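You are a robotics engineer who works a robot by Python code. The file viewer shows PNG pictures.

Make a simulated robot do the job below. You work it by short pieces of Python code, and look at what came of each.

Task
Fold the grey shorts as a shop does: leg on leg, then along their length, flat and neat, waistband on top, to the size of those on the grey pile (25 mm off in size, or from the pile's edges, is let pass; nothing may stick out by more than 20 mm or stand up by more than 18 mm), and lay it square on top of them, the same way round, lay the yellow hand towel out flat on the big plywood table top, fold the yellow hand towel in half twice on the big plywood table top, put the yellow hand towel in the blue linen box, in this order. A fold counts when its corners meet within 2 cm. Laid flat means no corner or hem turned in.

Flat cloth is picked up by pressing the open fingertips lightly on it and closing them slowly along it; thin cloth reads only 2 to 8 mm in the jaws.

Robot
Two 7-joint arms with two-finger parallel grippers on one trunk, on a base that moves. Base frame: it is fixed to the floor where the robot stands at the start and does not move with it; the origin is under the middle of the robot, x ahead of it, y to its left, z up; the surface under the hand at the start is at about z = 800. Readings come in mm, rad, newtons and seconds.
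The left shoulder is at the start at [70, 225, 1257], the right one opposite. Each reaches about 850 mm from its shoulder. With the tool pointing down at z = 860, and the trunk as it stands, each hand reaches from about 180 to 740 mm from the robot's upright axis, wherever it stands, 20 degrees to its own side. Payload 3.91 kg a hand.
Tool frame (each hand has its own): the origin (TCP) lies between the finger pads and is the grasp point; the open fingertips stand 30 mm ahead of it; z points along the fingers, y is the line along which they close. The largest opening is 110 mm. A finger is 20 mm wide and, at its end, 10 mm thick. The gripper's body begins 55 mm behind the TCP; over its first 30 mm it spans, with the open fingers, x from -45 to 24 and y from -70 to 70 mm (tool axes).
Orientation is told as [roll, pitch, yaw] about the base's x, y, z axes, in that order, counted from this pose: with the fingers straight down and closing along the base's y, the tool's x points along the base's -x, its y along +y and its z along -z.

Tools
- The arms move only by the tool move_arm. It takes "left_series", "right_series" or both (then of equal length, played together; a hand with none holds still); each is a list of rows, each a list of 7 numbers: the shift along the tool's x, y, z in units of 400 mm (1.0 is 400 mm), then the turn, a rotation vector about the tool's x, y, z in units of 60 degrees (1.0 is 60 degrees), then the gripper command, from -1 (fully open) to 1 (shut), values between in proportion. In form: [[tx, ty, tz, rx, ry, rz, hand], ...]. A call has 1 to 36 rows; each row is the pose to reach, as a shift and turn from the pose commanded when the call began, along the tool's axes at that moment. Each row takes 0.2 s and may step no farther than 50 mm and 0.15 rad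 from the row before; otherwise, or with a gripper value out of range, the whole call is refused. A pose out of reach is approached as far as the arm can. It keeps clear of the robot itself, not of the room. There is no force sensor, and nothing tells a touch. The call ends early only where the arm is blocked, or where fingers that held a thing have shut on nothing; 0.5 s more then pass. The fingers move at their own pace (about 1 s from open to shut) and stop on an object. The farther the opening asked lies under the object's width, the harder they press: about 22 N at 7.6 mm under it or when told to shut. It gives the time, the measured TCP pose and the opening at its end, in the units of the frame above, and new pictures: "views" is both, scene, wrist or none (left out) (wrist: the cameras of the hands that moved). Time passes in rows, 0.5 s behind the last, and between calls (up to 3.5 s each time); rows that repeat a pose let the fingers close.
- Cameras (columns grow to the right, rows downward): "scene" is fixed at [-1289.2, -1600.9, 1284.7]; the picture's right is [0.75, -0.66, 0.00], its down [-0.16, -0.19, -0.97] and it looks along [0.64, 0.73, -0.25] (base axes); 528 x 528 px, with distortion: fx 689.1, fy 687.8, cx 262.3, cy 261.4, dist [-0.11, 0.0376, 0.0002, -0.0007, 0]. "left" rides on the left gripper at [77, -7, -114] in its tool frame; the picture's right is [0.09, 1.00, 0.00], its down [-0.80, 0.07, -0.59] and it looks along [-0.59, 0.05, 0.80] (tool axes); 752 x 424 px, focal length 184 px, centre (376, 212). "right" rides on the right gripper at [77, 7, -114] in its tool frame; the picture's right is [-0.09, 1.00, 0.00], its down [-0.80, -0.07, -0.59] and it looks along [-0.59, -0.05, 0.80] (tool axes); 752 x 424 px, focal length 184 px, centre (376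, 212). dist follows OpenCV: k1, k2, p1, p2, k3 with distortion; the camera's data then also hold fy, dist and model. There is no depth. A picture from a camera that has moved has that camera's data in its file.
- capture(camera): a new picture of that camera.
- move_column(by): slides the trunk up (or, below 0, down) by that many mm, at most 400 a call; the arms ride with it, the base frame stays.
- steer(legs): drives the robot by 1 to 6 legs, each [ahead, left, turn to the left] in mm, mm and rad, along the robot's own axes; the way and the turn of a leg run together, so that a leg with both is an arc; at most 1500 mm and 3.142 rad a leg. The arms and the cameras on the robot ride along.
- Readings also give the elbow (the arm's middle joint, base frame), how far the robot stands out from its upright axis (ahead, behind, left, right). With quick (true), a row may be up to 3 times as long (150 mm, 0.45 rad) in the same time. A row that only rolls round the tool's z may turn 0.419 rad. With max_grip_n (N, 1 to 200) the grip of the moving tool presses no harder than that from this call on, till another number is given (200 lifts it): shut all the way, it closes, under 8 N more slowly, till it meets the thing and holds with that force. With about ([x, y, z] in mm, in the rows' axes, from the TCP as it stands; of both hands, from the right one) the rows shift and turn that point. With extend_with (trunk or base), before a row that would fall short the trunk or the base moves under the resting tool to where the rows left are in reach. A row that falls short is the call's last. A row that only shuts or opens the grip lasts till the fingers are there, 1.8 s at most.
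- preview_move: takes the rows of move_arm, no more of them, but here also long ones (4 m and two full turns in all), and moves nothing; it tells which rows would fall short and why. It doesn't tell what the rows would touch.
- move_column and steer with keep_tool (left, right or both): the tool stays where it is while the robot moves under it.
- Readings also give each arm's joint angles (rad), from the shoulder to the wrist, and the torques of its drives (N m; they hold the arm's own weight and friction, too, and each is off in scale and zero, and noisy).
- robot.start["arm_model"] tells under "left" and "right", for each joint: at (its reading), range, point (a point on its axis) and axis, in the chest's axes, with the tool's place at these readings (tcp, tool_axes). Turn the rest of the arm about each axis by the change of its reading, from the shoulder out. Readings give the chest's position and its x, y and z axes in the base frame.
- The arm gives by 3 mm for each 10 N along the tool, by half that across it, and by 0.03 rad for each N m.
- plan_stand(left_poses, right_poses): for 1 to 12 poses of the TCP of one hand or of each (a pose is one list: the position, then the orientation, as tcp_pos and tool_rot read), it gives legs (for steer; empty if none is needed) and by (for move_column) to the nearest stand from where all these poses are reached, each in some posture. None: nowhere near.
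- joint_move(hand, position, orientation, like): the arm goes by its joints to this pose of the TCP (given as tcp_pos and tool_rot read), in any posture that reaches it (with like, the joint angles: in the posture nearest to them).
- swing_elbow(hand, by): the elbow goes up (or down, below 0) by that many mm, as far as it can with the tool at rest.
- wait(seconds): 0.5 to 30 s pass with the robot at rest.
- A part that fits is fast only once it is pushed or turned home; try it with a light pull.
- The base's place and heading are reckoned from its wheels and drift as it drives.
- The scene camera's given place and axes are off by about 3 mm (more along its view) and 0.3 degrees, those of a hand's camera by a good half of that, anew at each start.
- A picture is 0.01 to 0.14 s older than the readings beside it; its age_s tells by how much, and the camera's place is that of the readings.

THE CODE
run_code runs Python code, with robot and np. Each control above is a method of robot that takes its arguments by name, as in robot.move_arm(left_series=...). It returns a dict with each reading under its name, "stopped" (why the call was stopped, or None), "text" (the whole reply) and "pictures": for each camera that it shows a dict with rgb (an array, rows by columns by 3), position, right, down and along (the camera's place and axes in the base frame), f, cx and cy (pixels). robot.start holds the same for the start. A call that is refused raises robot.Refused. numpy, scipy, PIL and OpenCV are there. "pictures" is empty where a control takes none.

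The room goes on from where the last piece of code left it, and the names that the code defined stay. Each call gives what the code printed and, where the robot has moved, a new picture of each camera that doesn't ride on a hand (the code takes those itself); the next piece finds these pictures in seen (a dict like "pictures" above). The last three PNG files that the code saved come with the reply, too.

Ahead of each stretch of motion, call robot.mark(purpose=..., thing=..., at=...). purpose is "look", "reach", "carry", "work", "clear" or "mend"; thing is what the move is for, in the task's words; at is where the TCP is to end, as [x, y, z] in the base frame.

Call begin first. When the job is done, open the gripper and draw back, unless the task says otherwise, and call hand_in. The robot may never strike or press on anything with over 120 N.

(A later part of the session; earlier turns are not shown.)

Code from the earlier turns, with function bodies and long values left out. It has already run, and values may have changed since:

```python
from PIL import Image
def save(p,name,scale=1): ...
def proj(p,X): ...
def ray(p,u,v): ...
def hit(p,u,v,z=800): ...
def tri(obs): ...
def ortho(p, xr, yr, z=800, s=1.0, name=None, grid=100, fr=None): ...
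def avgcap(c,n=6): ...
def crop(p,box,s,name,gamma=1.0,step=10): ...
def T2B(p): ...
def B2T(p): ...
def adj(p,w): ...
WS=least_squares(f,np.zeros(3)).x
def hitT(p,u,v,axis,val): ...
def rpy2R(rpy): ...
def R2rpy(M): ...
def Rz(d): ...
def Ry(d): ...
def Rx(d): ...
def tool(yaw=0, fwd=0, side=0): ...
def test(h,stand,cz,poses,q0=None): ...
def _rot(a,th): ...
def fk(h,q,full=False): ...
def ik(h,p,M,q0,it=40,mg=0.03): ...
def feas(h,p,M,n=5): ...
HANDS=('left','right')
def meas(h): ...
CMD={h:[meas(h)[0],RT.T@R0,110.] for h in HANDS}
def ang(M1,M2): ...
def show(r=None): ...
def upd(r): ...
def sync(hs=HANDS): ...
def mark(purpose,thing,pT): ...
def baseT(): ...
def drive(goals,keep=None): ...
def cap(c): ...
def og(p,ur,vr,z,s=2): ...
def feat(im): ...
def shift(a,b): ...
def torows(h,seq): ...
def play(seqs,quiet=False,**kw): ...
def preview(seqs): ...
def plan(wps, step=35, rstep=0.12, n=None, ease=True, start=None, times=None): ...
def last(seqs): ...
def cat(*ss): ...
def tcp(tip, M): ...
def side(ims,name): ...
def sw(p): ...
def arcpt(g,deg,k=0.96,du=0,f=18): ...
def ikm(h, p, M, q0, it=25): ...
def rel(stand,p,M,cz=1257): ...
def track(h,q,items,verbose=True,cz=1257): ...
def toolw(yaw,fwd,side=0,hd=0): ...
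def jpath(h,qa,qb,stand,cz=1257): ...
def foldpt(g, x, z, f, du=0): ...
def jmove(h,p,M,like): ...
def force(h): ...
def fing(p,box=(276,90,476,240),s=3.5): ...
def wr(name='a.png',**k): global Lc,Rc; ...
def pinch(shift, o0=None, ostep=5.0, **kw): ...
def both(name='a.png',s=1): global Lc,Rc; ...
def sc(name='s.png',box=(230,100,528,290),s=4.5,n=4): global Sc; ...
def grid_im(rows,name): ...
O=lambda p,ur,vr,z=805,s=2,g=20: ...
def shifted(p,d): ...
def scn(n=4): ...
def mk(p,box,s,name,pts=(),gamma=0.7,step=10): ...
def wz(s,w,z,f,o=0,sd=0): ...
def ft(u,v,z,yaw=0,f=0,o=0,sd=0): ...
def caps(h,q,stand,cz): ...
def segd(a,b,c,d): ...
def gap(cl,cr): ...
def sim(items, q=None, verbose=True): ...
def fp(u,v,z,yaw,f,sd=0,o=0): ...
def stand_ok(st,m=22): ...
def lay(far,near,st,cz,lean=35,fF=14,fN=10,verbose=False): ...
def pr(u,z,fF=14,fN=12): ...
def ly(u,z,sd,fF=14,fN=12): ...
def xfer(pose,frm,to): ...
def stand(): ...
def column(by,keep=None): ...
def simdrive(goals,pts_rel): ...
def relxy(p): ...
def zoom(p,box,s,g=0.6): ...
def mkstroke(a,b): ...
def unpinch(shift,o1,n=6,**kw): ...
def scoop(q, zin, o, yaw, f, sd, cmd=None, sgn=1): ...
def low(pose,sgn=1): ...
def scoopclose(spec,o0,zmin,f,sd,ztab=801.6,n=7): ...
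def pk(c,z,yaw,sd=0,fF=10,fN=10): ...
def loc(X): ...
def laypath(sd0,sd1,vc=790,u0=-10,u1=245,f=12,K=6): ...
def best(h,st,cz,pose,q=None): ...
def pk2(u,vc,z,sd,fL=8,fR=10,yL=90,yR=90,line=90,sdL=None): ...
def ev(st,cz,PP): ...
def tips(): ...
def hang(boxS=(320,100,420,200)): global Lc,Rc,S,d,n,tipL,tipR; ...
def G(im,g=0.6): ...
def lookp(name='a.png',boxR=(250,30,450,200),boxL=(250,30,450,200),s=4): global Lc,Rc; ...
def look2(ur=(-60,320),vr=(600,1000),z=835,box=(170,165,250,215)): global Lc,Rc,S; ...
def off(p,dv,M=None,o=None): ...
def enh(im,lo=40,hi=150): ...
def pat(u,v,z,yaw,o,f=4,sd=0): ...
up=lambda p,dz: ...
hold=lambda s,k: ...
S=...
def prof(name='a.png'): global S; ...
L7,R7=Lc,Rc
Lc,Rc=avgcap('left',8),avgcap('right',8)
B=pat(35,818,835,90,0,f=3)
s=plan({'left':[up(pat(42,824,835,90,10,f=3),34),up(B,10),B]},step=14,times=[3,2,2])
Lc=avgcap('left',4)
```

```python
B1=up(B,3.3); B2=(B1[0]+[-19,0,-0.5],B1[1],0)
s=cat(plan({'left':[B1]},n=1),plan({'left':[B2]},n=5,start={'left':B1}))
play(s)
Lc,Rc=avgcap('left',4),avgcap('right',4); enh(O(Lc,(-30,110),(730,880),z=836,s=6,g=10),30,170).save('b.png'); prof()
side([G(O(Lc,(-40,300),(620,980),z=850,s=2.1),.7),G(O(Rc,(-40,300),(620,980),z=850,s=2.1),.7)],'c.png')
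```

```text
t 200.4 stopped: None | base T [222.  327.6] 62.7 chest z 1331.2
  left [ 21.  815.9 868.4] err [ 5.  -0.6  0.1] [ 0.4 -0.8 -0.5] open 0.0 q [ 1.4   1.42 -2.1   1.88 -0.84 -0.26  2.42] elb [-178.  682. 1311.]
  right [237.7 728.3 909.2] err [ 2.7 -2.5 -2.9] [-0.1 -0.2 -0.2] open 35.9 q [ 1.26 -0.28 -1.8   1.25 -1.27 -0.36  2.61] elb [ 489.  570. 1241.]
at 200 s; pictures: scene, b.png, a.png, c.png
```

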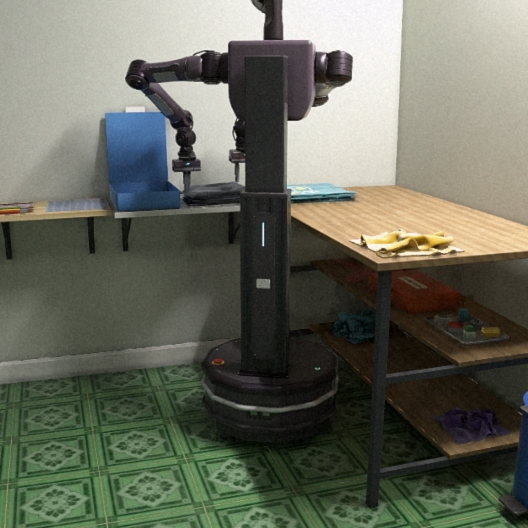

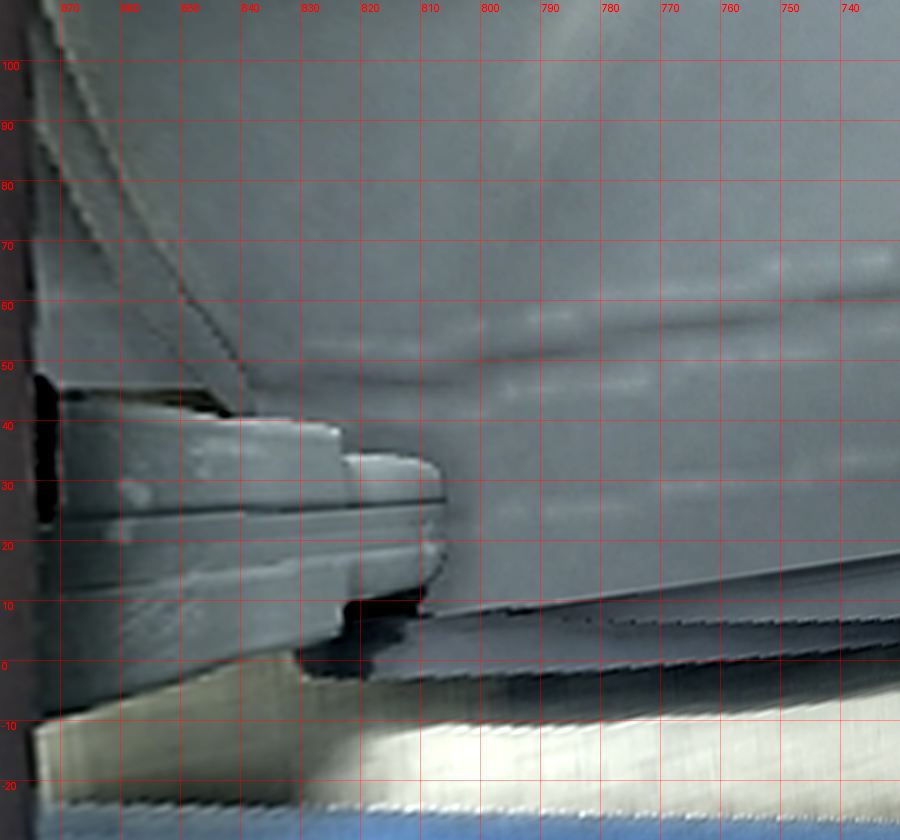

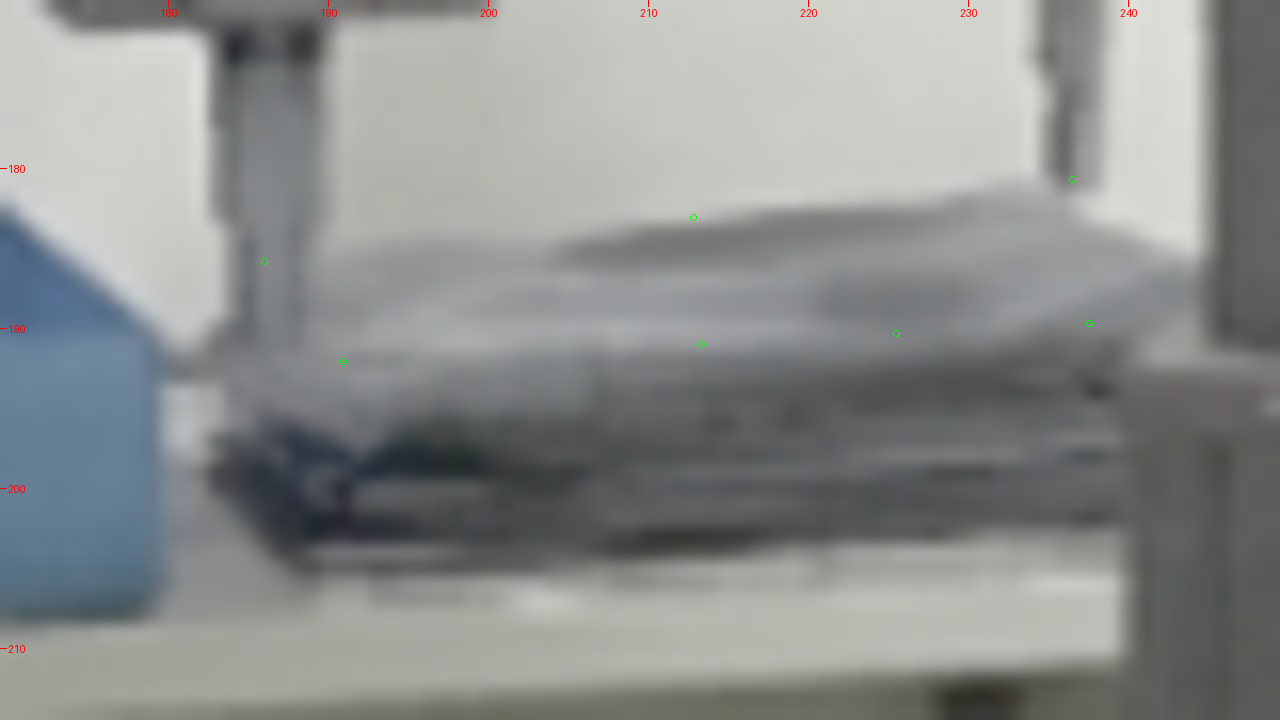

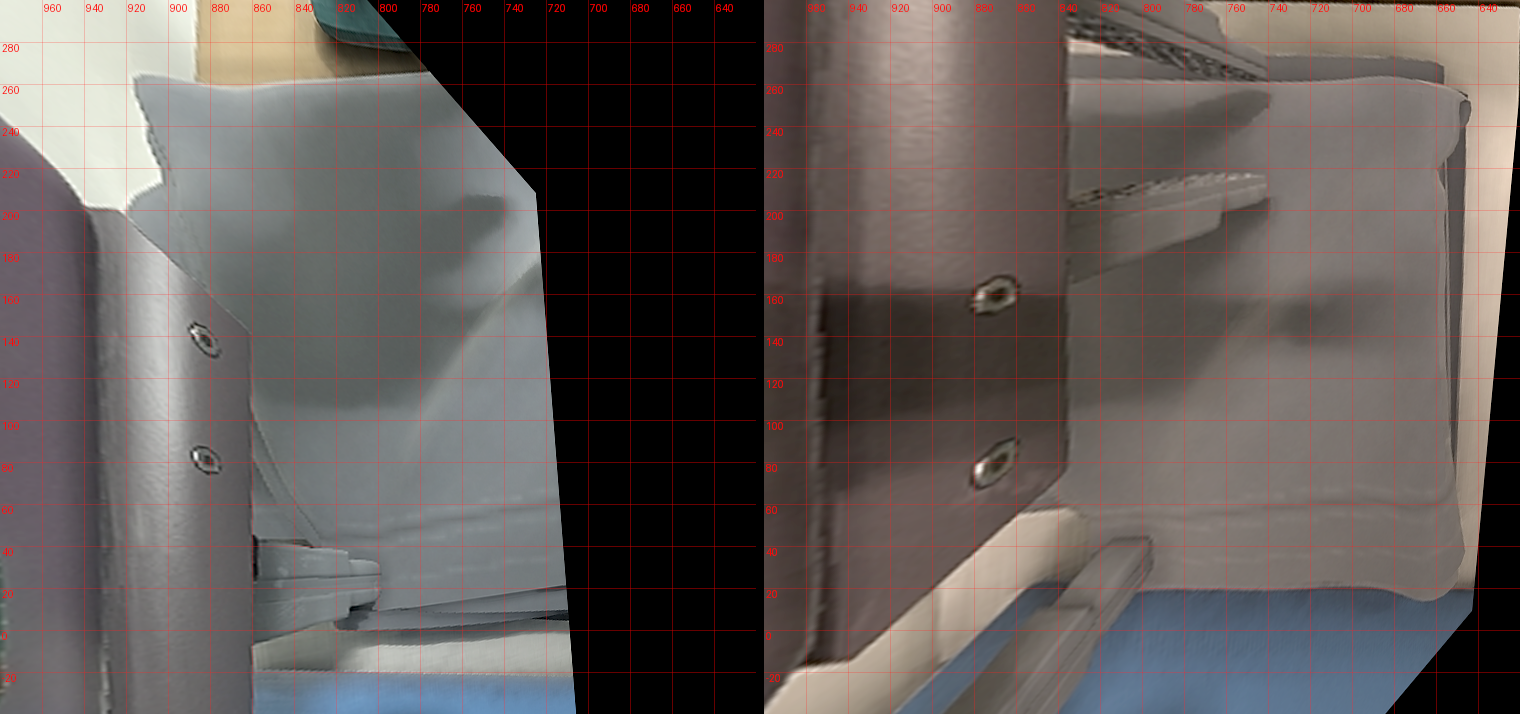

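```python
pp=[pat(238,728,841.3,90,16,f=8),pat(238,810,841.3,90,16,f=11),pat(236,888,841.3,90,16,f=15)]
sq=None; st_=None
for i,p in enumerate(pp):
    w=[up(p,22),p] if i==0 else [up(pp[i-1],26),up(p,26),p]
    s=plan({'right':w},step=24,times=[1.5,2] if i==0 else [1.3,2.4,2],start=st_,ease=False); s=cat(s,hold(s,2)); st_=last(s)
    sq=s if sq is None else cat(sq,s)
print(len(sq['right'])); r=preview(sq)
print(sim([(stand(),1331,{'right':sq['right'][i],'left':tuple(CMD['left'])}) for i in range(1,len(sq['right']),3)])[:3])
```

```text
22
preview: right hand would fall short: row 9, 10, 11, 12, 13, 14, 15, 16, 17, 18, 19, 20, 21, 22 (row 9: the arm would meet the robot's body; short by 6.0 mm and 0.0 rad; no clear posture reaches the last pose from here; it does with the base 71.0 mm ahead and 71.0 to the left; it does with the tool turned by [0.244, 0.087, 0.052] rad about the base axes; with extend_with the robot looks for a place from which the rows are in reach)
   r [ 1.2 -0.3 -1.8  1.2 -1.3 -0.4  2.5] 0.13 l [ 1.1  1.4 -1.7  1.8 -0.9 -0.3  2.4] 0.55 gap 95 wall 107
   r [ 1.1 -0.3 -1.7  1.1 -1.3 -0.6  2.4] 0.15 l [ 0.8  1.4 -1.4  1.8 -1.  -0.3  2.4] 0.5 gap 94 wall 106
   r [ 1.2 -0.3 -1.7  1.1 -1.3 -0.5  2.5] 0.12 l [ 0.8  1.4 -1.4  1.8 -1.  -0.3  2.4] 0.5 gap 90 wall 106
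   r [ 0.9 -0.4 -1.2  0.7 -1.1 -0.9  1.8] 0.02 l [ 0.8  1.4 -1.4  1.8 -1.  -0.3  2.4] 0.5 gap 66 wall 106
   r [ 0.7 -0.4 -1.   0.8 -0.9 -1.1  1.5] 0.04 l [ 0.8  1.4 -1.4  1.8 -1.  -0.3  2.4] 0.5 gap 64 wall 106
   r [ 0.7 -0.4 -0.9  0.8 -0.7 -1.2  1.2] -0.15 l [ 0.8  1.4 -1.4  1.8 -1.  -0.3  2.4] 0.5 gap 73 wall 97
   r [ 0.8 -0.4 -0.9  0.7 -0.7 -1.1  1.2] -0.32 l [ 0.8  1.4 -1.4  1.8 -1.  -0.3  2.4] 0.5 gap 87 wall 90
(np.float64(-0.32), 64, 90)
at 200 s; pictures: scene
```

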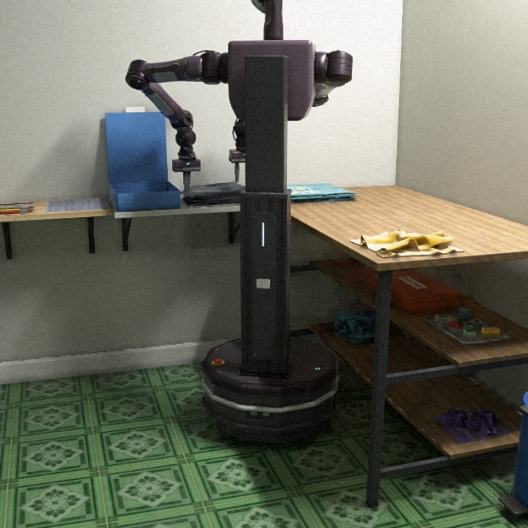

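```python
def patl(u,v,z,yaw,f,sd): 
    p=ft(u,v,z,yaw,f,0,sd); return (p[0]+[0,0,9*abs(p[1][2,1])],p[1],0)
def pats(h,pp,lift=26,k=2):
    sq=None; st_=None
    for i,p in enumerate(pp):
        w=[up(p,22),p] if i==0 else [up(pp[i-1],lift),up(p,lift),p]
        s=plan({h:w},step=24,times=[1.5,2] if i==0 else [1.3,2.4,2],start=st_,ease=False); s=cat(s,hold(s,k)); st_=last(s)
        sq=s if sq is None else cat(sq,s)
    return sq
for sd,f in ((12,12),(16,16),(20,20)):
    pp=[patl(249,735,840.5,90,8,5),patl(249,812,840.5,90,f*0.8,sd*0.85),patl(247,888,840.5,90,f,sd)]
    sq=pats('right',pp); r=preview(sq)
    if 'every row' in r['text']: break
print(sd,f,sim([(stand(),1331,{'right':sq['right'][i],'left':tuple(CMD['left'])}) for i in range(1,len(sq['right']),3)])[:3])
```

```text
preview: right hand would fall short: row 17, 18, 19, 20, 21, 22 (row 17: the arm would meet the robot's body; short by 13.0 mm and 0.0 rad; the last pose is in reach with the trunk moved by -150.0 mm; with extend_with the robot looks for a place from which the rows are in reach)
preview: right hand would fall short: row 19, 20, 21, 22 (row 19: the arm would meet the robot's body; short by 6.0 mm and 0.0 rad; the last pose is in reach with the trunk moved by -50.0 mm; with extend_with the robot looks for a place from which the rows are in reach)
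preview: every row is in reach
   r [ 1.2 -0.2 -1.8  1.2 -1.2 -0.4  2.5] 0.23 l [ 1.1  1.4 -1.7  1.8 -0.9 -0.3  2.4] 0.55 gap 110 wall 107
   r [ 1.1 -0.2 -1.7  1.2 -1.2 -0.4  2.4] 0.23 l [ 0.8  1.4 -1.4  1.8 -1.  -0.3  2.4] 0.5 gap 108 wall 106
   r [ 1.2 -0.1 -1.7  1.3 -1.1 -0.4  2.4] 0.27 l [ 0.8  1.4 -1.4  1.8 -1.  -0.3  2.4] 0.5 gap 111 wall 106
   r [ 1.  -0.1 -1.5  1.1 -1.  -0.4  2. ] 0.32 l [ 0.8  1.4 -1.4  1.8 -1.  -0.3  2.4] 0.5 gap 112 wall 106
   r [ 0.9 -0.1 -1.4  1.  -0.9 -0.5  1.9] 0.31 l [ 0.8  1.4 -1.4  1.8 -1.  -0.3  2.4] 0.5 gap 110 wall 106
   r [ 1.  -0.2 -1.4  0.8 -0.9 -0.4  1.9] 0.2 l [ 0.8  1.4 -1.4  1.8 -1.  -0.3  2.4] 0.5 gap 114 wall 93
   r [ 0.9 -0.3 -1.3  0.6 -0.8 -0.4  1.6] 0.1 l [ 0.8  1.4 -1.4  1.8 -1.  -0.3  2.4] 0.5 gap 114 wall 71
20 20 (np.float64(0.1), 108, 71)
at 200 s; pictures: scene
```

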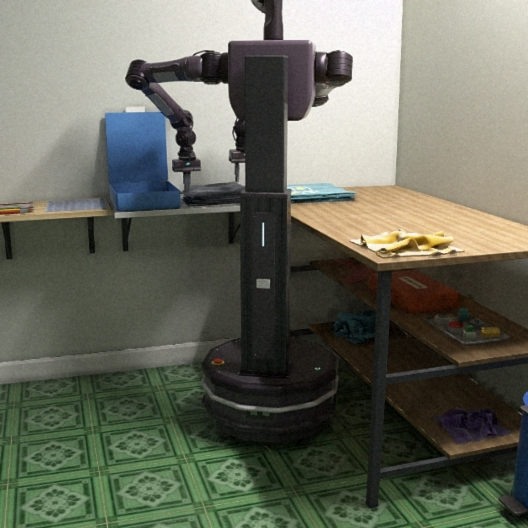

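```python
pp=[patl(245,738,840.8,90,8,5),patl(242,818,840.8,90,16,17),patl(240,895,840.8,90,20,20)]
sq=pats('right',pp); r=preview(sq)
if 'every row' in r['text']:
    mark('work','grey shorts',pp[-1][0]); play(sq)
    eL=pat(95,815,905,90,30,f=3); eR=fp(262,720,915,90,12,14,30)
    s=plan({'left':[up(tuple(CMD['left']),22),up(tuple(CMD['left']),45),eL],'right':[up(pp[-1],26),off(pp[-1],[8,-45,52]),eR]},step=28,times=[1.6,1.8,4])
    r=preview(s)
    if 'every row' in r['text']:
        mark('clear','grey shorts',eR[0]); play(s)
    Lc,Rc=avgcap('left',6),avgcap('right',6); enh(O(Lc,(-30,110),(700,880),z=836,s=6,g=10),30,170).save('b.png'); prof()
    side([G(O(Lc,(-40,300),(620,980),z=850,s=2.1),.7),G(O(Rc,(-40,300),(620,980),z=850,s=2.1),.7)],'c.png')
```

```text
preview: every row is in reach
t 204.9 stopped: None | base T [222.  327.6] 62.7 chest z 1331.7
  left [ 20.4 815.7 868.4] err [ 4.4 -0.7  0.1] [ 0.5 -0.7 -0.5] open 0.0 q [ 1.4   1.42 -2.1   1.88 -0.84 -0.26  2.42] elb [-178.  682. 1311.]
  right [253.  882.3 871.7] err [ 3.3 -2.5 -1.9] [ 0.3 -0.2 -0.1] open 0.0 q [ 1.15 -0.3  -1.81  0.7  -0.71 -0.07  2.11] elb [ 477.  561. 1213.]
preview: every row is in reach
t 207.8 stopped: None | base T [222.  327.6] 62.7 chest z 1329.6
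  left [ 97.7 811.6 933.5] err [ 2.7 -1.8 -2. ] [ 0.2 -0.6 -0.3] open 29.6 q [ 1.59  1.29 -2.07  2.02 -1.1  -0.25  2.72] elb [-151.  712. 1322.]
  right [271.4 711.2 940.1] err [ 2.3 -2.6 -3.4] [-0.1 -0.1 -0.3] open 30.0 q [ 1.29  0.09 -1.74  1.65 -1.06 -0.36  2.58] elb [ 593.  537. 1243.]
at 208 s; pictures: scene, b.png, a.png, c.png
```

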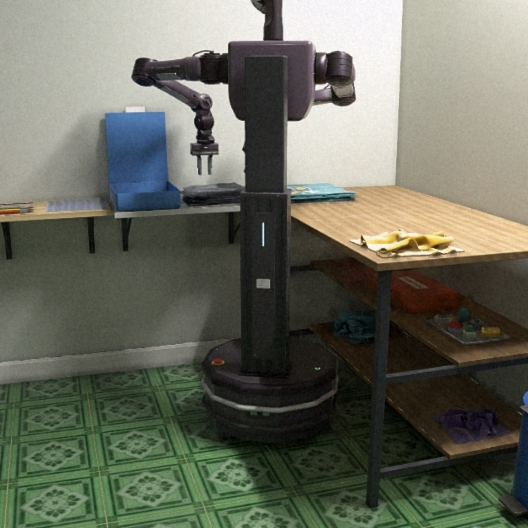

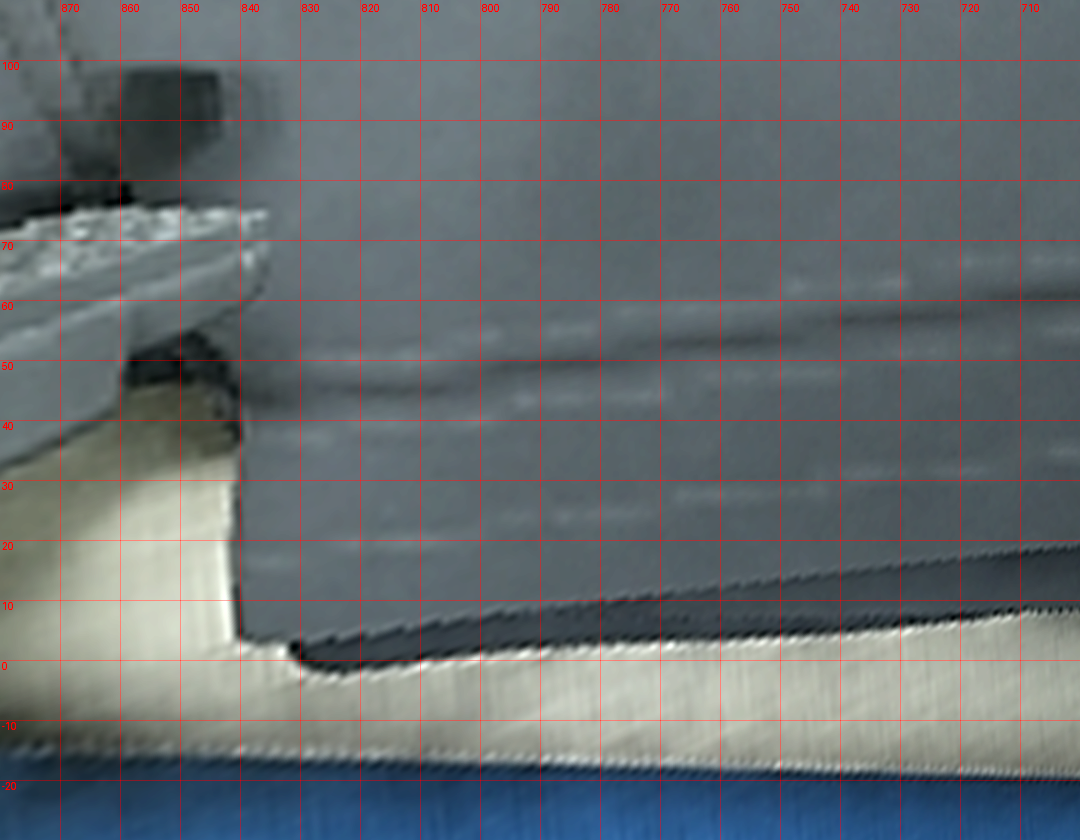

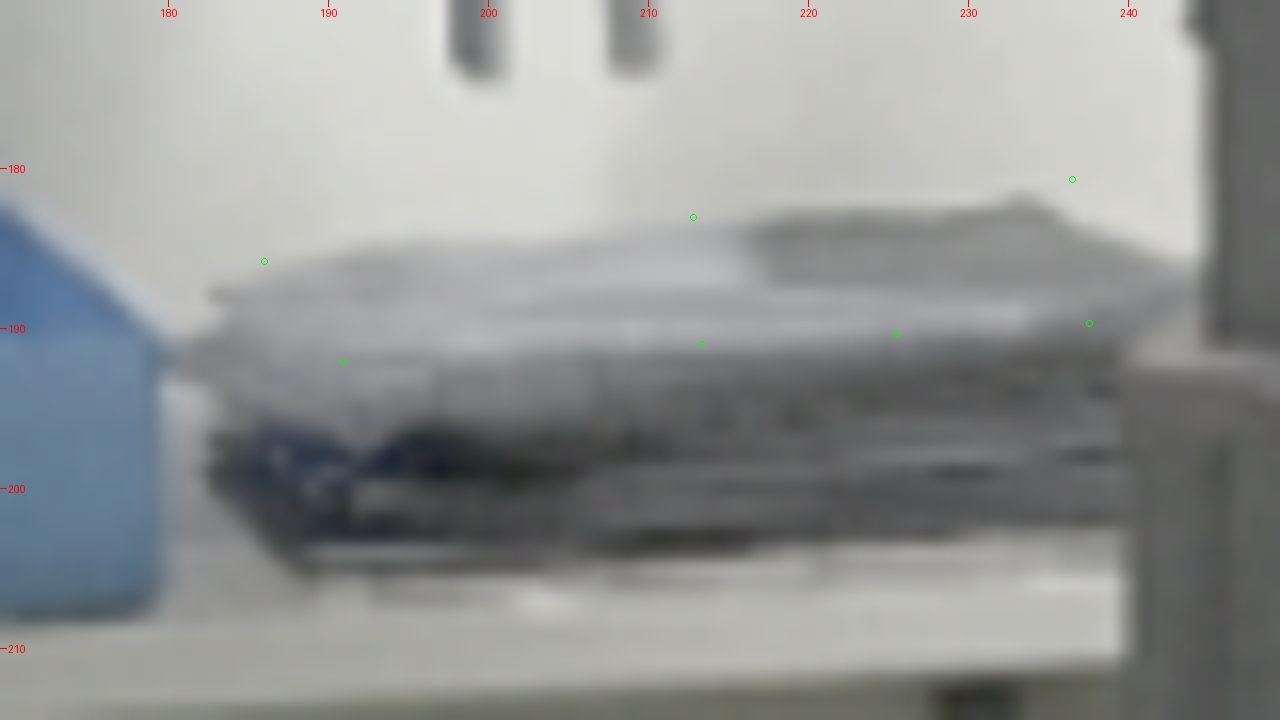

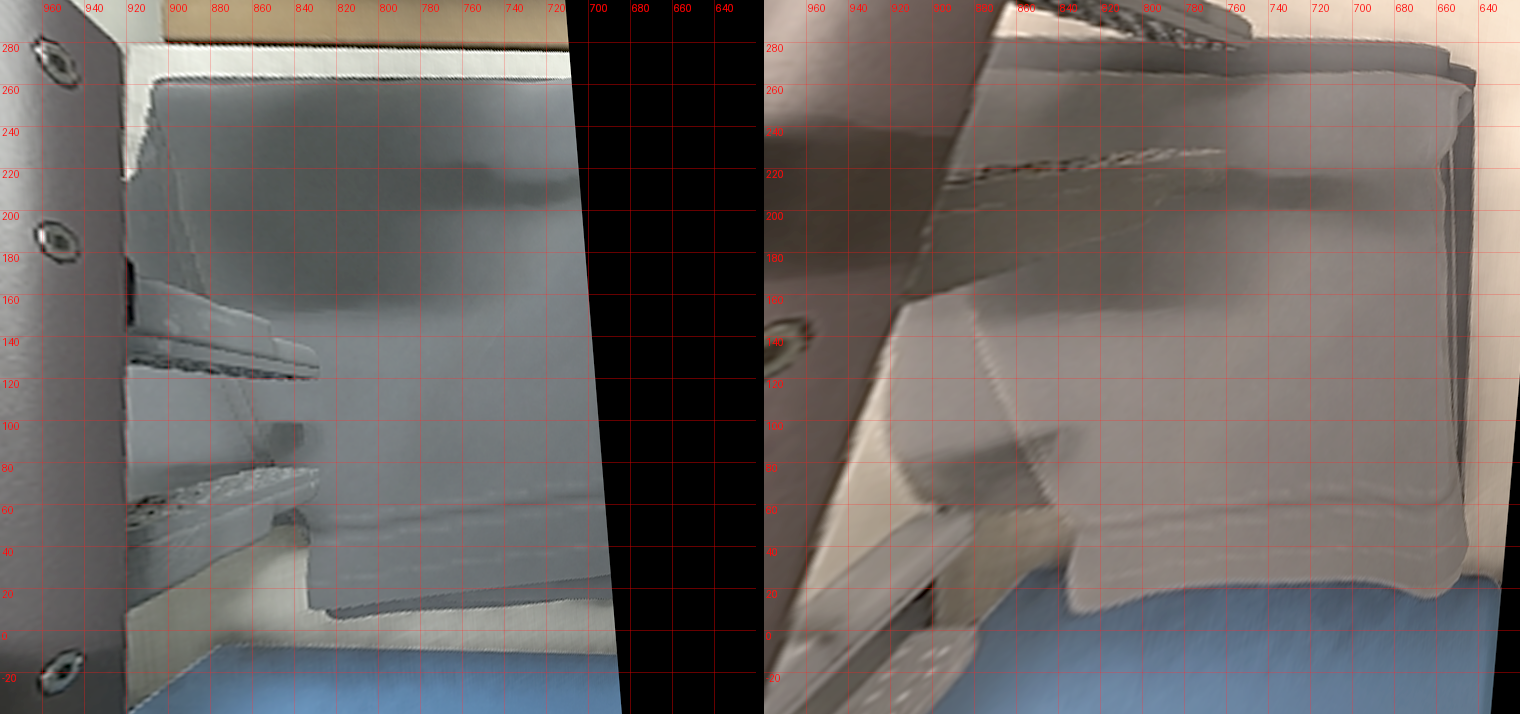

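```python
L8,R8=Lc,Rc
cur=stand(); ST2=(195,255,-55.0)
# hover poses over the towel's straight hem, as they will be after the drive
hovL=fp(560,-40,985,180,0,0,45); hovR=fp(345,-60,985,0,0,0,45)
trL=xfer(hovL,ST2,cur); trR=xfer(hovR,ST2,cur); print(trL[0].round(0),trR[0].round(0))
pa,pb=pat(137,663,840.5,90,100,f=2),pat(84,662,840.5,90,100,f=2)
sL=plan({'left':[up(pat(120,720,840,90,80,f=2),52),up(pa,30),pa]},step=26,times=[3.5,2.5,2.2],ease=False); sL=cat(sL,hold(sL,3))
s2=plan({'left':[up(pa,27),up(pb,27),pb]},step=24,times=[1.3,2,2],start=last(sL),ease=False); sL=cat(sL,s2,hold(s2,3))
N=len(sL['left'])
mid=fp(380,690,960,100,6,6,40)
sR=plan({'right':[mid,trR]},n=N); print(N,len(sR['right']))
sq={'left':sL['left'],'right':sR['right']}
r=preview(sq)
print(sim([(cur,1330,{h:sq[h][i] for h in HANDS}) for i in range(0,N,2)])[:3])
```

```text
[ 313.  788. 1015.] [ 431.  607. 1015.]
21 21
preview: every row is in reach
   l [ 1.3  1.3 -1.8  2.  -1.2 -0.3  2.7] 0.26 r [ 1.3  0.1 -1.8  1.6 -1.1 -0.3  2.6] 0.41 gap 66 wall 129
   l [ 1.   1.3 -1.5  2.2 -1.2 -0.4  2.8] 0.16 r [ 1.4  0.1 -1.8  1.6 -1.1 -0.2  2.6] 0.41 gap 50 wall 167
   l [ 0.7  1.2 -1.2  2.2 -1.3 -0.6  2.9] 0.06 r [ 1.5  0.1 -1.8  1.7 -1.  -0.2  2.5] 0.42 gap 54 wall 205
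   l [ 0.4  1.1 -1.1  2.2 -1.4 -0.7  2.9] 0.06 r [ 1.5  0.2 -1.9  1.7 -1.  -0.1  2.5] 0.43 gap 80 wall 224
   l [ 0.4  1.1 -1.1  2.2 -1.3 -0.7  2.8] 0.16 r [ 1.6  0.2 -1.9  1.8 -1.  -0.   2.5] 0.43 gap 111 wall 222
   l [ 0.4  1.1 -1.1  2.2 -1.3 -0.7  2.8] 0.16 r [ 1.7  0.2 -2.   1.8 -1.   0.   2.5] 0.44 gap 127 wall 222
   l [ 0.4  1.1 -1.1  2.2 -1.3 -0.7  2.9] 0.07 r [ 1.7  0.3 -2.   1.8 -1.   0.1  2.4] 0.43 gap 135 wall 223
   l [ 0.3  1.3 -1.   2.3 -1.2 -0.7  2.8] 0.21 r [ 1.8  0.3 -2.   1.9 -1.   0.1  2.4] 0.43 gap 181 wall 228
   l [ 0.1  1.3 -0.9  2.3 -1.1 -0.7  2.7] 0.24 r [ 1.9  0.3 -2.1  2.  -1.   0.1  2.4] 0.43 gap 208 wall 230
   l [ 0.1  1.3 -0.9  2.2 -1.1 -0.7  2.6] 0.29 r [ 1.9  0.3 -2.1  2.  -1.   0.1  2.3] 0.42 gap 220 wall 230
   l [ 0.1  1.3 -0.9  2.2 -1.1 -0.7  2.6] 0.29 r [ 1.9  0.3 -2.1  2.1 -1.1  0.1  2.3] 0.4 gap 226 wall 230
(np.float64(0.06), 50, 129)
at 208 s; pictures: scene
```

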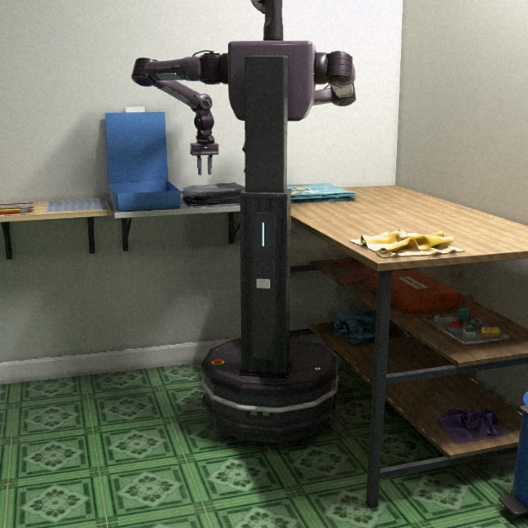

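```python
mark('work','grey shorts',pb[0]); play(sq)
lk=fp(95,735,985,28,0,0,100)
s=plan({'left':[up(pb,30),lk]},step=30,rstep=0.14,times=[1.6,8]); r=preview(s)
if 'every row' in r['text']:
    mark('clear','grey shorts',lk[0]); play(s)
    Lc,Rc=avgcap('left',6),avgcap('right',6); prof()
    side([G(O(Lc,(-40,300),(620,980),z=850,s=2.1),.7),G(O(Rc,(-40,300),(620,980),z=850,s=2.1),.7)],'c.png')
    Image.fromarray(Lc['rgb']).rotate(180).resize((1504,848),Image.BICUBIC).save('b.png')
```

```text
t 213.2 stopped: None | base T [222.  327.6] 62.7 chest z 1330.7
  left [ 86.6 659.5 869.5] err [ 2.6 -1.5 -1.3] [ 0.  -0.4 -0.4] open 99.8 q [ 0.62  1.37 -1.48  2.25 -0.92 -0.67  2.69] elb [-181.  669. 1267.]
  right [ 433.3  603.3 1012.3] err [ 2.2 -3.5 -2.7] [ 0.1 -0.1 -0.3] open 46.0 q [ 1.73  0.42 -1.93  2.12 -1.25 -0.03  2.28] elb [ 678.  484. 1369.]
preview: every row is in reach
t 216.2 stopped: None | base T [222.  327.6] 62.7 chest z 1331.1
  left [  96.4  733.7 1012.7] err [ 1.4 -1.3 -2.3] [-0.1 -0.4  0.1] open 100.0 q [ 1.1   1.45 -1.31  2.37 -1.46 -0.18  1.86] elb [-184.  674. 1311.]
  right [ 433.2  603.3 1012.3] err [ 2.1 -3.5 -2.7] [ 0.1 -0.1 -0.4] open 46.0 q [ 1.73  0.42 -1.93  2.12 -1.25 -0.03  2.28] elb [ 678.  484. 1369.]
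at 216 s; pictures: scene, a.png, c.png, b.png
```

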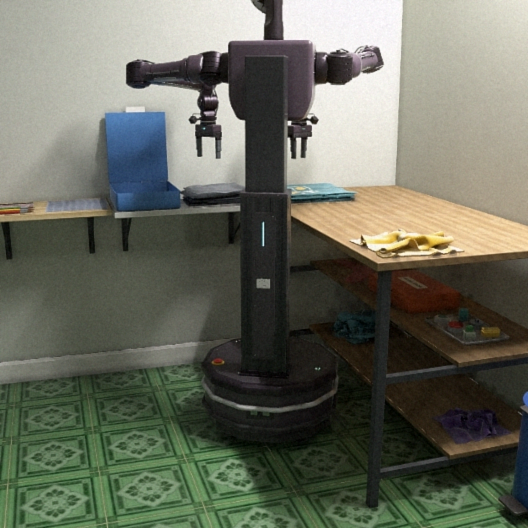

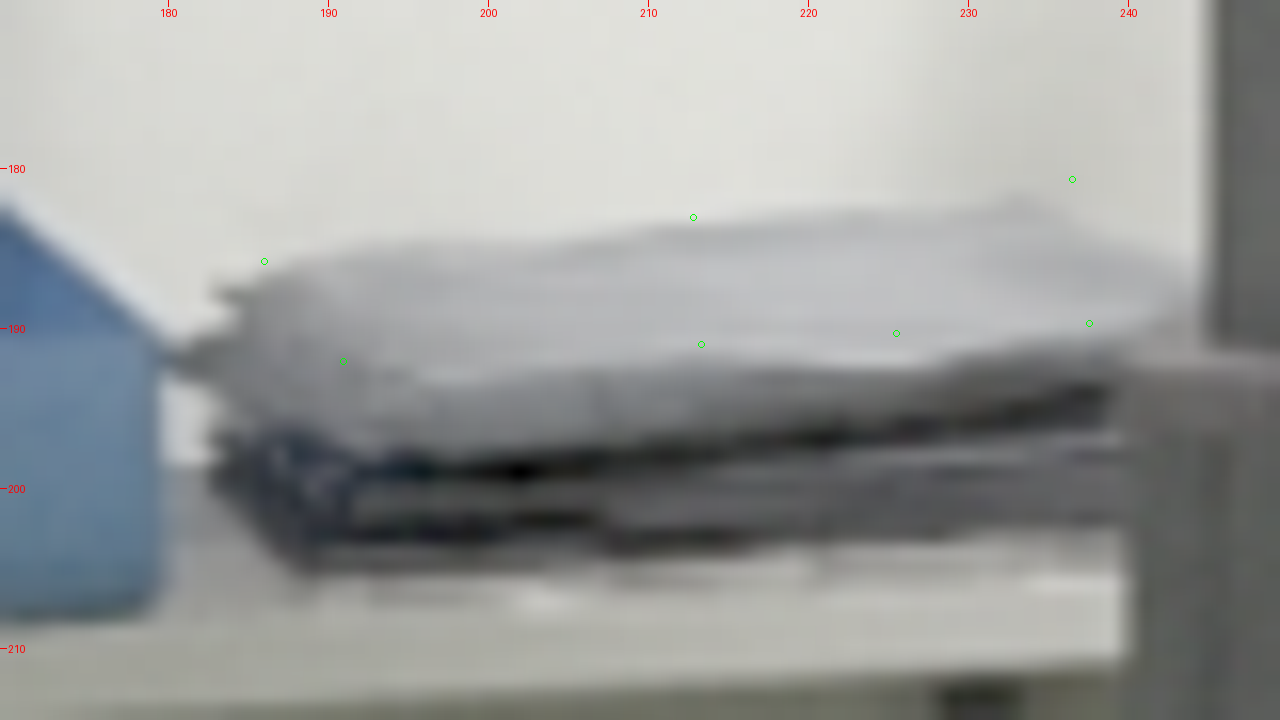

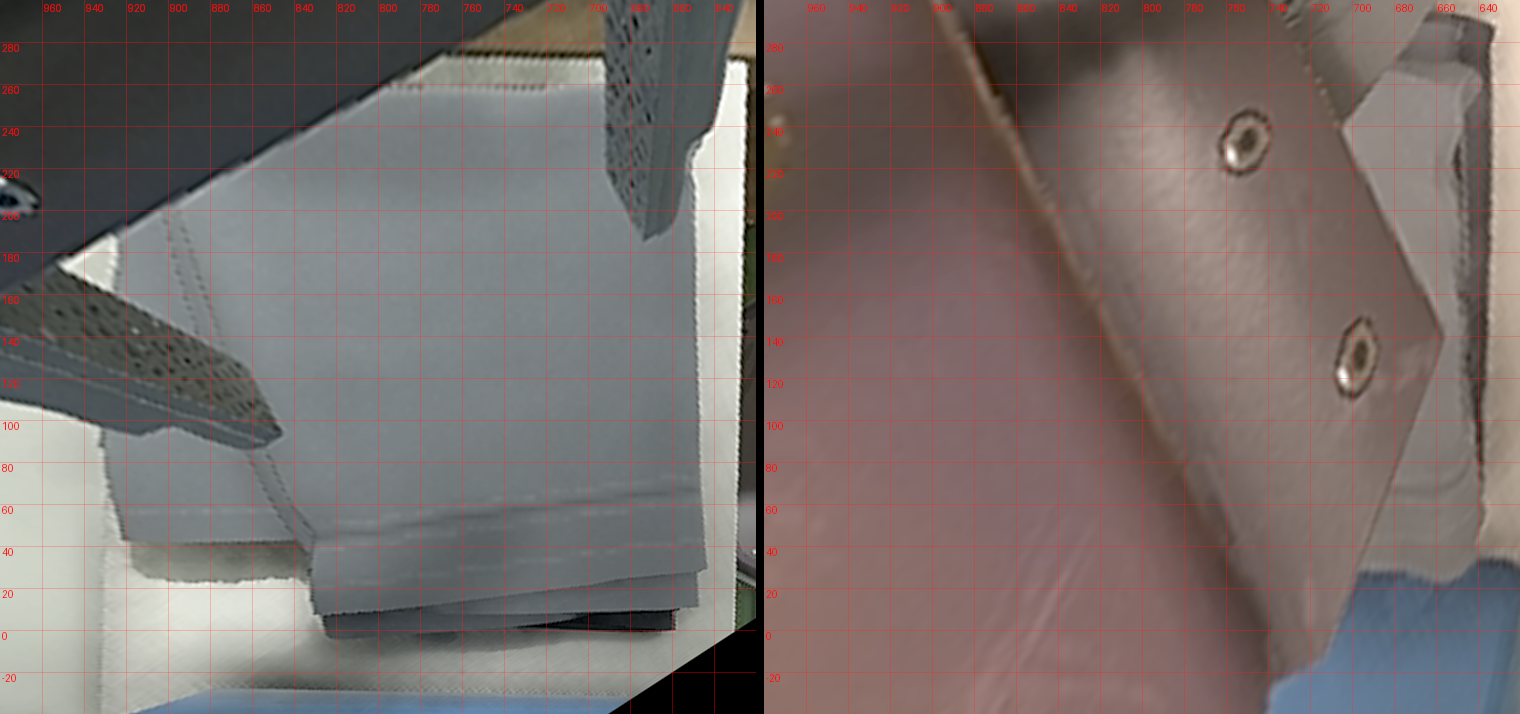

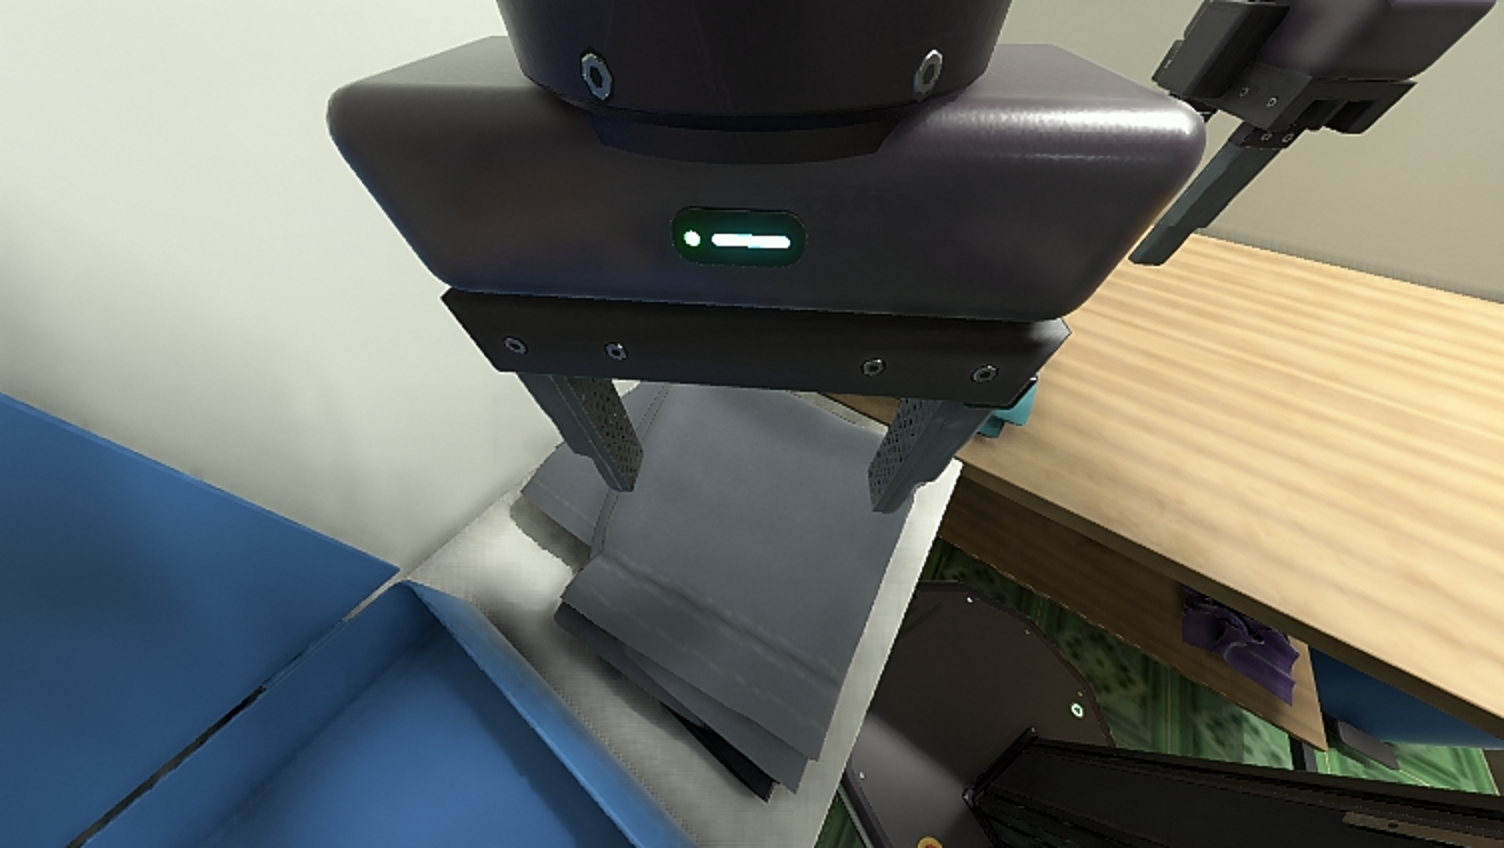

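```python
L9=Lc
mark('reach','yellow hand towel',fp(580,-60,803,180,0)[0])
s=plan({'left':[trL]},step=35,rstep=0.14); r=preview(s); print(len(s['left']))
simdrive([ST2],[relxy(trL[0]),relxy(trR[0])])
if 'every row' in r['text']:
    play(s); drive([ST2])
    Lc,Rc=avgcap('left',4),avgcap('right',4); S0=adj(avgcap('scene',6),WS)
    side([O(Lc,(270,700),(-380,40),z=803,s=1.8),O(Rc,(270,700),(-380,40),z=803,s=1.8)],'a.png')
    side([Image.fromarray(p['rgb']).rotate(180) for p in (Lc,Rc)],'b.png')
```

```text
preview: every row is in reach
15
[228. 318.] 48 True [[433.0, 740.0], [501.0, 535.0]]
[231. 306.] 33 True [[537.0, 662.0], [551.0, 447.0]]
[232. 295.] 19 True [[618.0, 562.0], [576.0, 350.0]]
[229. 284.] 4 True [[670.0, 443.0], [576.0, 249.0]]
[224. 273.] -11 True [[691.0, 316.0], [551.0, 152.0]]
[216. 265.] -26 True [[679.0, 187.0], [501.0, 64.0]]
[206. 258.] -40 True [[634.0, 66.0], [431.0, -8.0]]
[195. 255.] -55 True [[560.0, -40.0], [345.0, -60.0]]
t 220.3 stopped: None | base T [222.  327.6] 62.7 chest z 1332.4
  left [ 314.7  784.8 1013.7] err [ 1.2 -3.  -1.3] [ 0.1 -0.4 -0. ] open 44.9 q [ 1.75  0.59 -1.97  1.85 -1.24  0.05  0.64] elb [  39.  790. 1371.]
  right [ 434.   603.2 1012.2] err [ 2.9 -3.6 -2.8] [ 0.   0.  -0.3] open 46.0 q [ 1.73  0.42 -1.93  2.12 -1.25 -0.03  2.29] elb [ 678.  484. 1370.]
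[[-38.13004484280953, -84.72070079314796, -2.0543568165555772]]
t 225.6 stopped: None | base T [194.1 248. ] -52.7 chest z 1332.4
  left [ 569.4  -27.  1013.9] err [-3.3  0.2 -1.3] [-0.4  0.1 -0. ] open 44.9 q [ 1.75  0.59 -1.97  1.85 -1.24  0.05  0.64] elb [ 692.  219. 1371.]
  right [ 354.3  -56.8 1012.2] err [-4.5 -1.1 -2.8] [ 0.  -0.  -0.3] open 46.0 q [ 1.73  0.42 -1.93  2.12 -1.25 -0.03  2.29] elb [ 143. -226. 1370.]
at 226 s; pictures: scene, a.png, b.png
```

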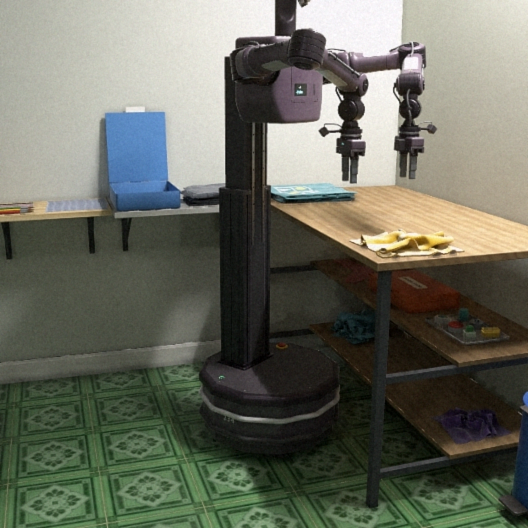

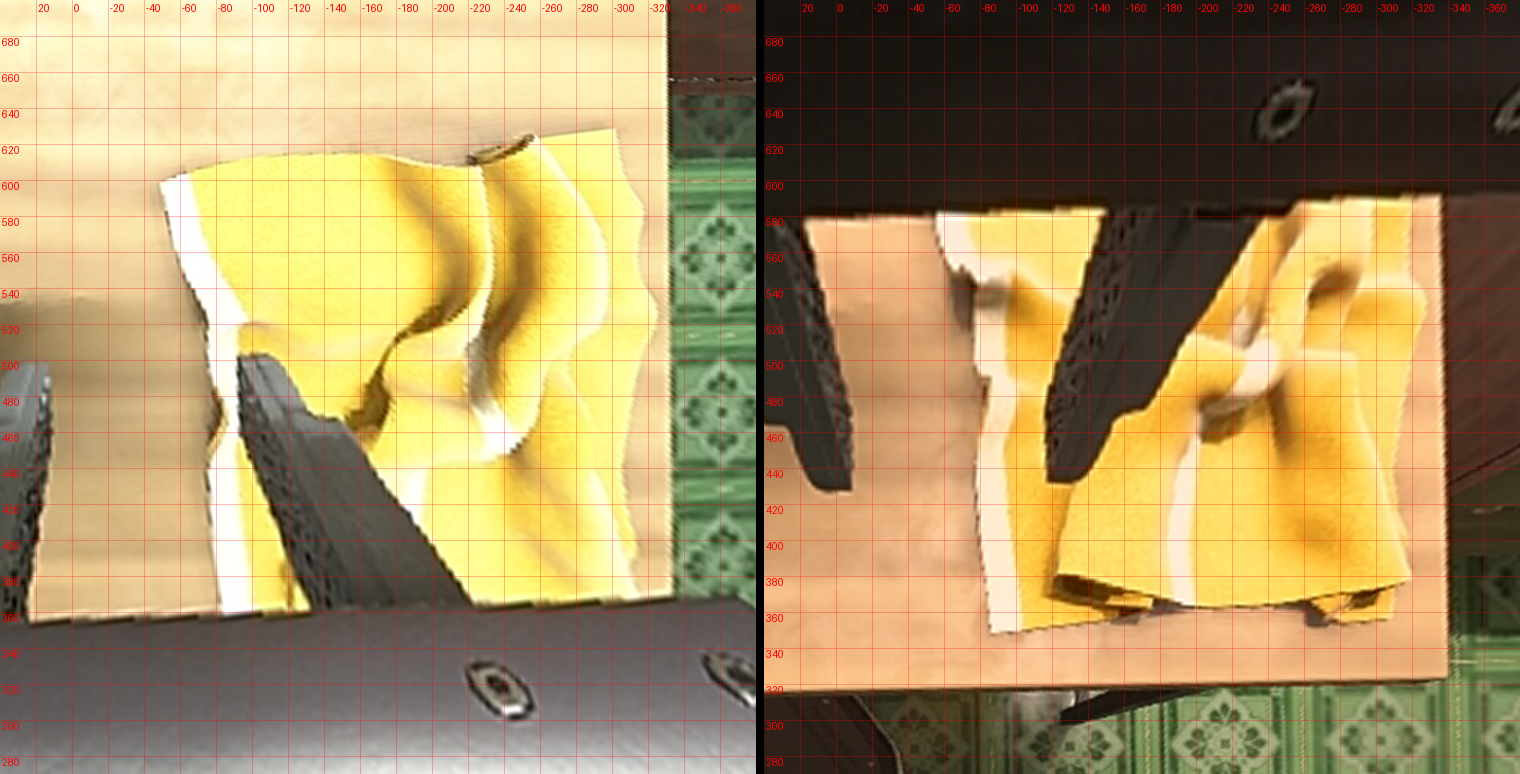

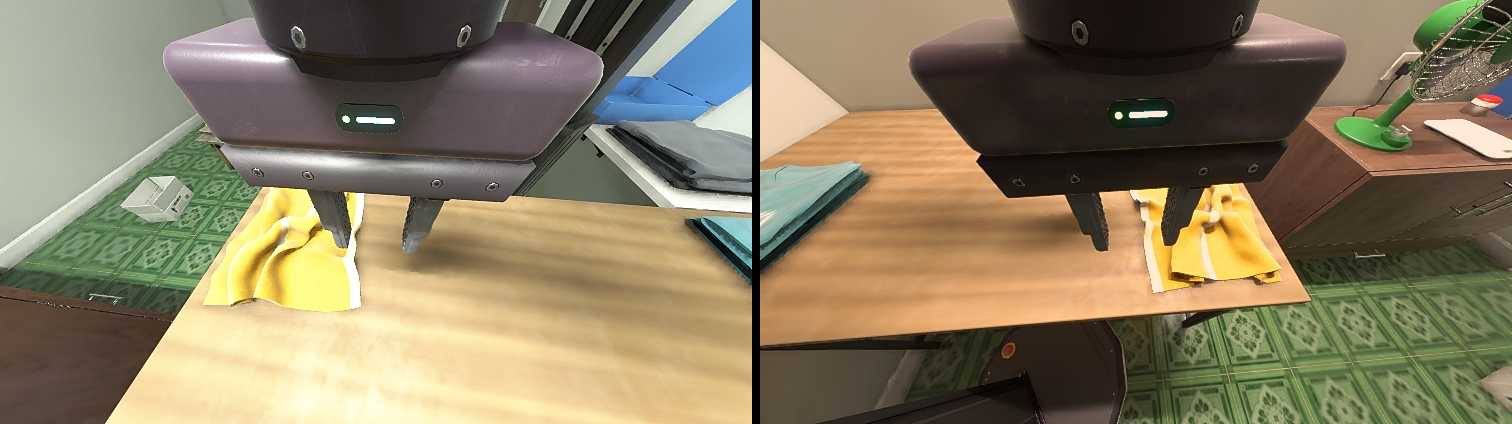

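```python
Lc,Rc=avgcap('left',8),avgcap('right',8); L10,R10=Lc,Rc
def G2(im,g): return Image.fromarray((255*(np.asarray(im)/255.)**g).astype(np.uint8))
mk(Rc,(215,120,390,245),8,'t.png',gamma=1.6).rotate(180).save('a.png')
mk(Lc,(375,100,560,245),7.5,'t.png',gamma=2.2).rotate(180).save('b.png')
mk(S0,(340,218,475,268),11,'c.png',gamma=1.4)
```

```text
at 226 s; pictures: t.png, b.png, c.png
```

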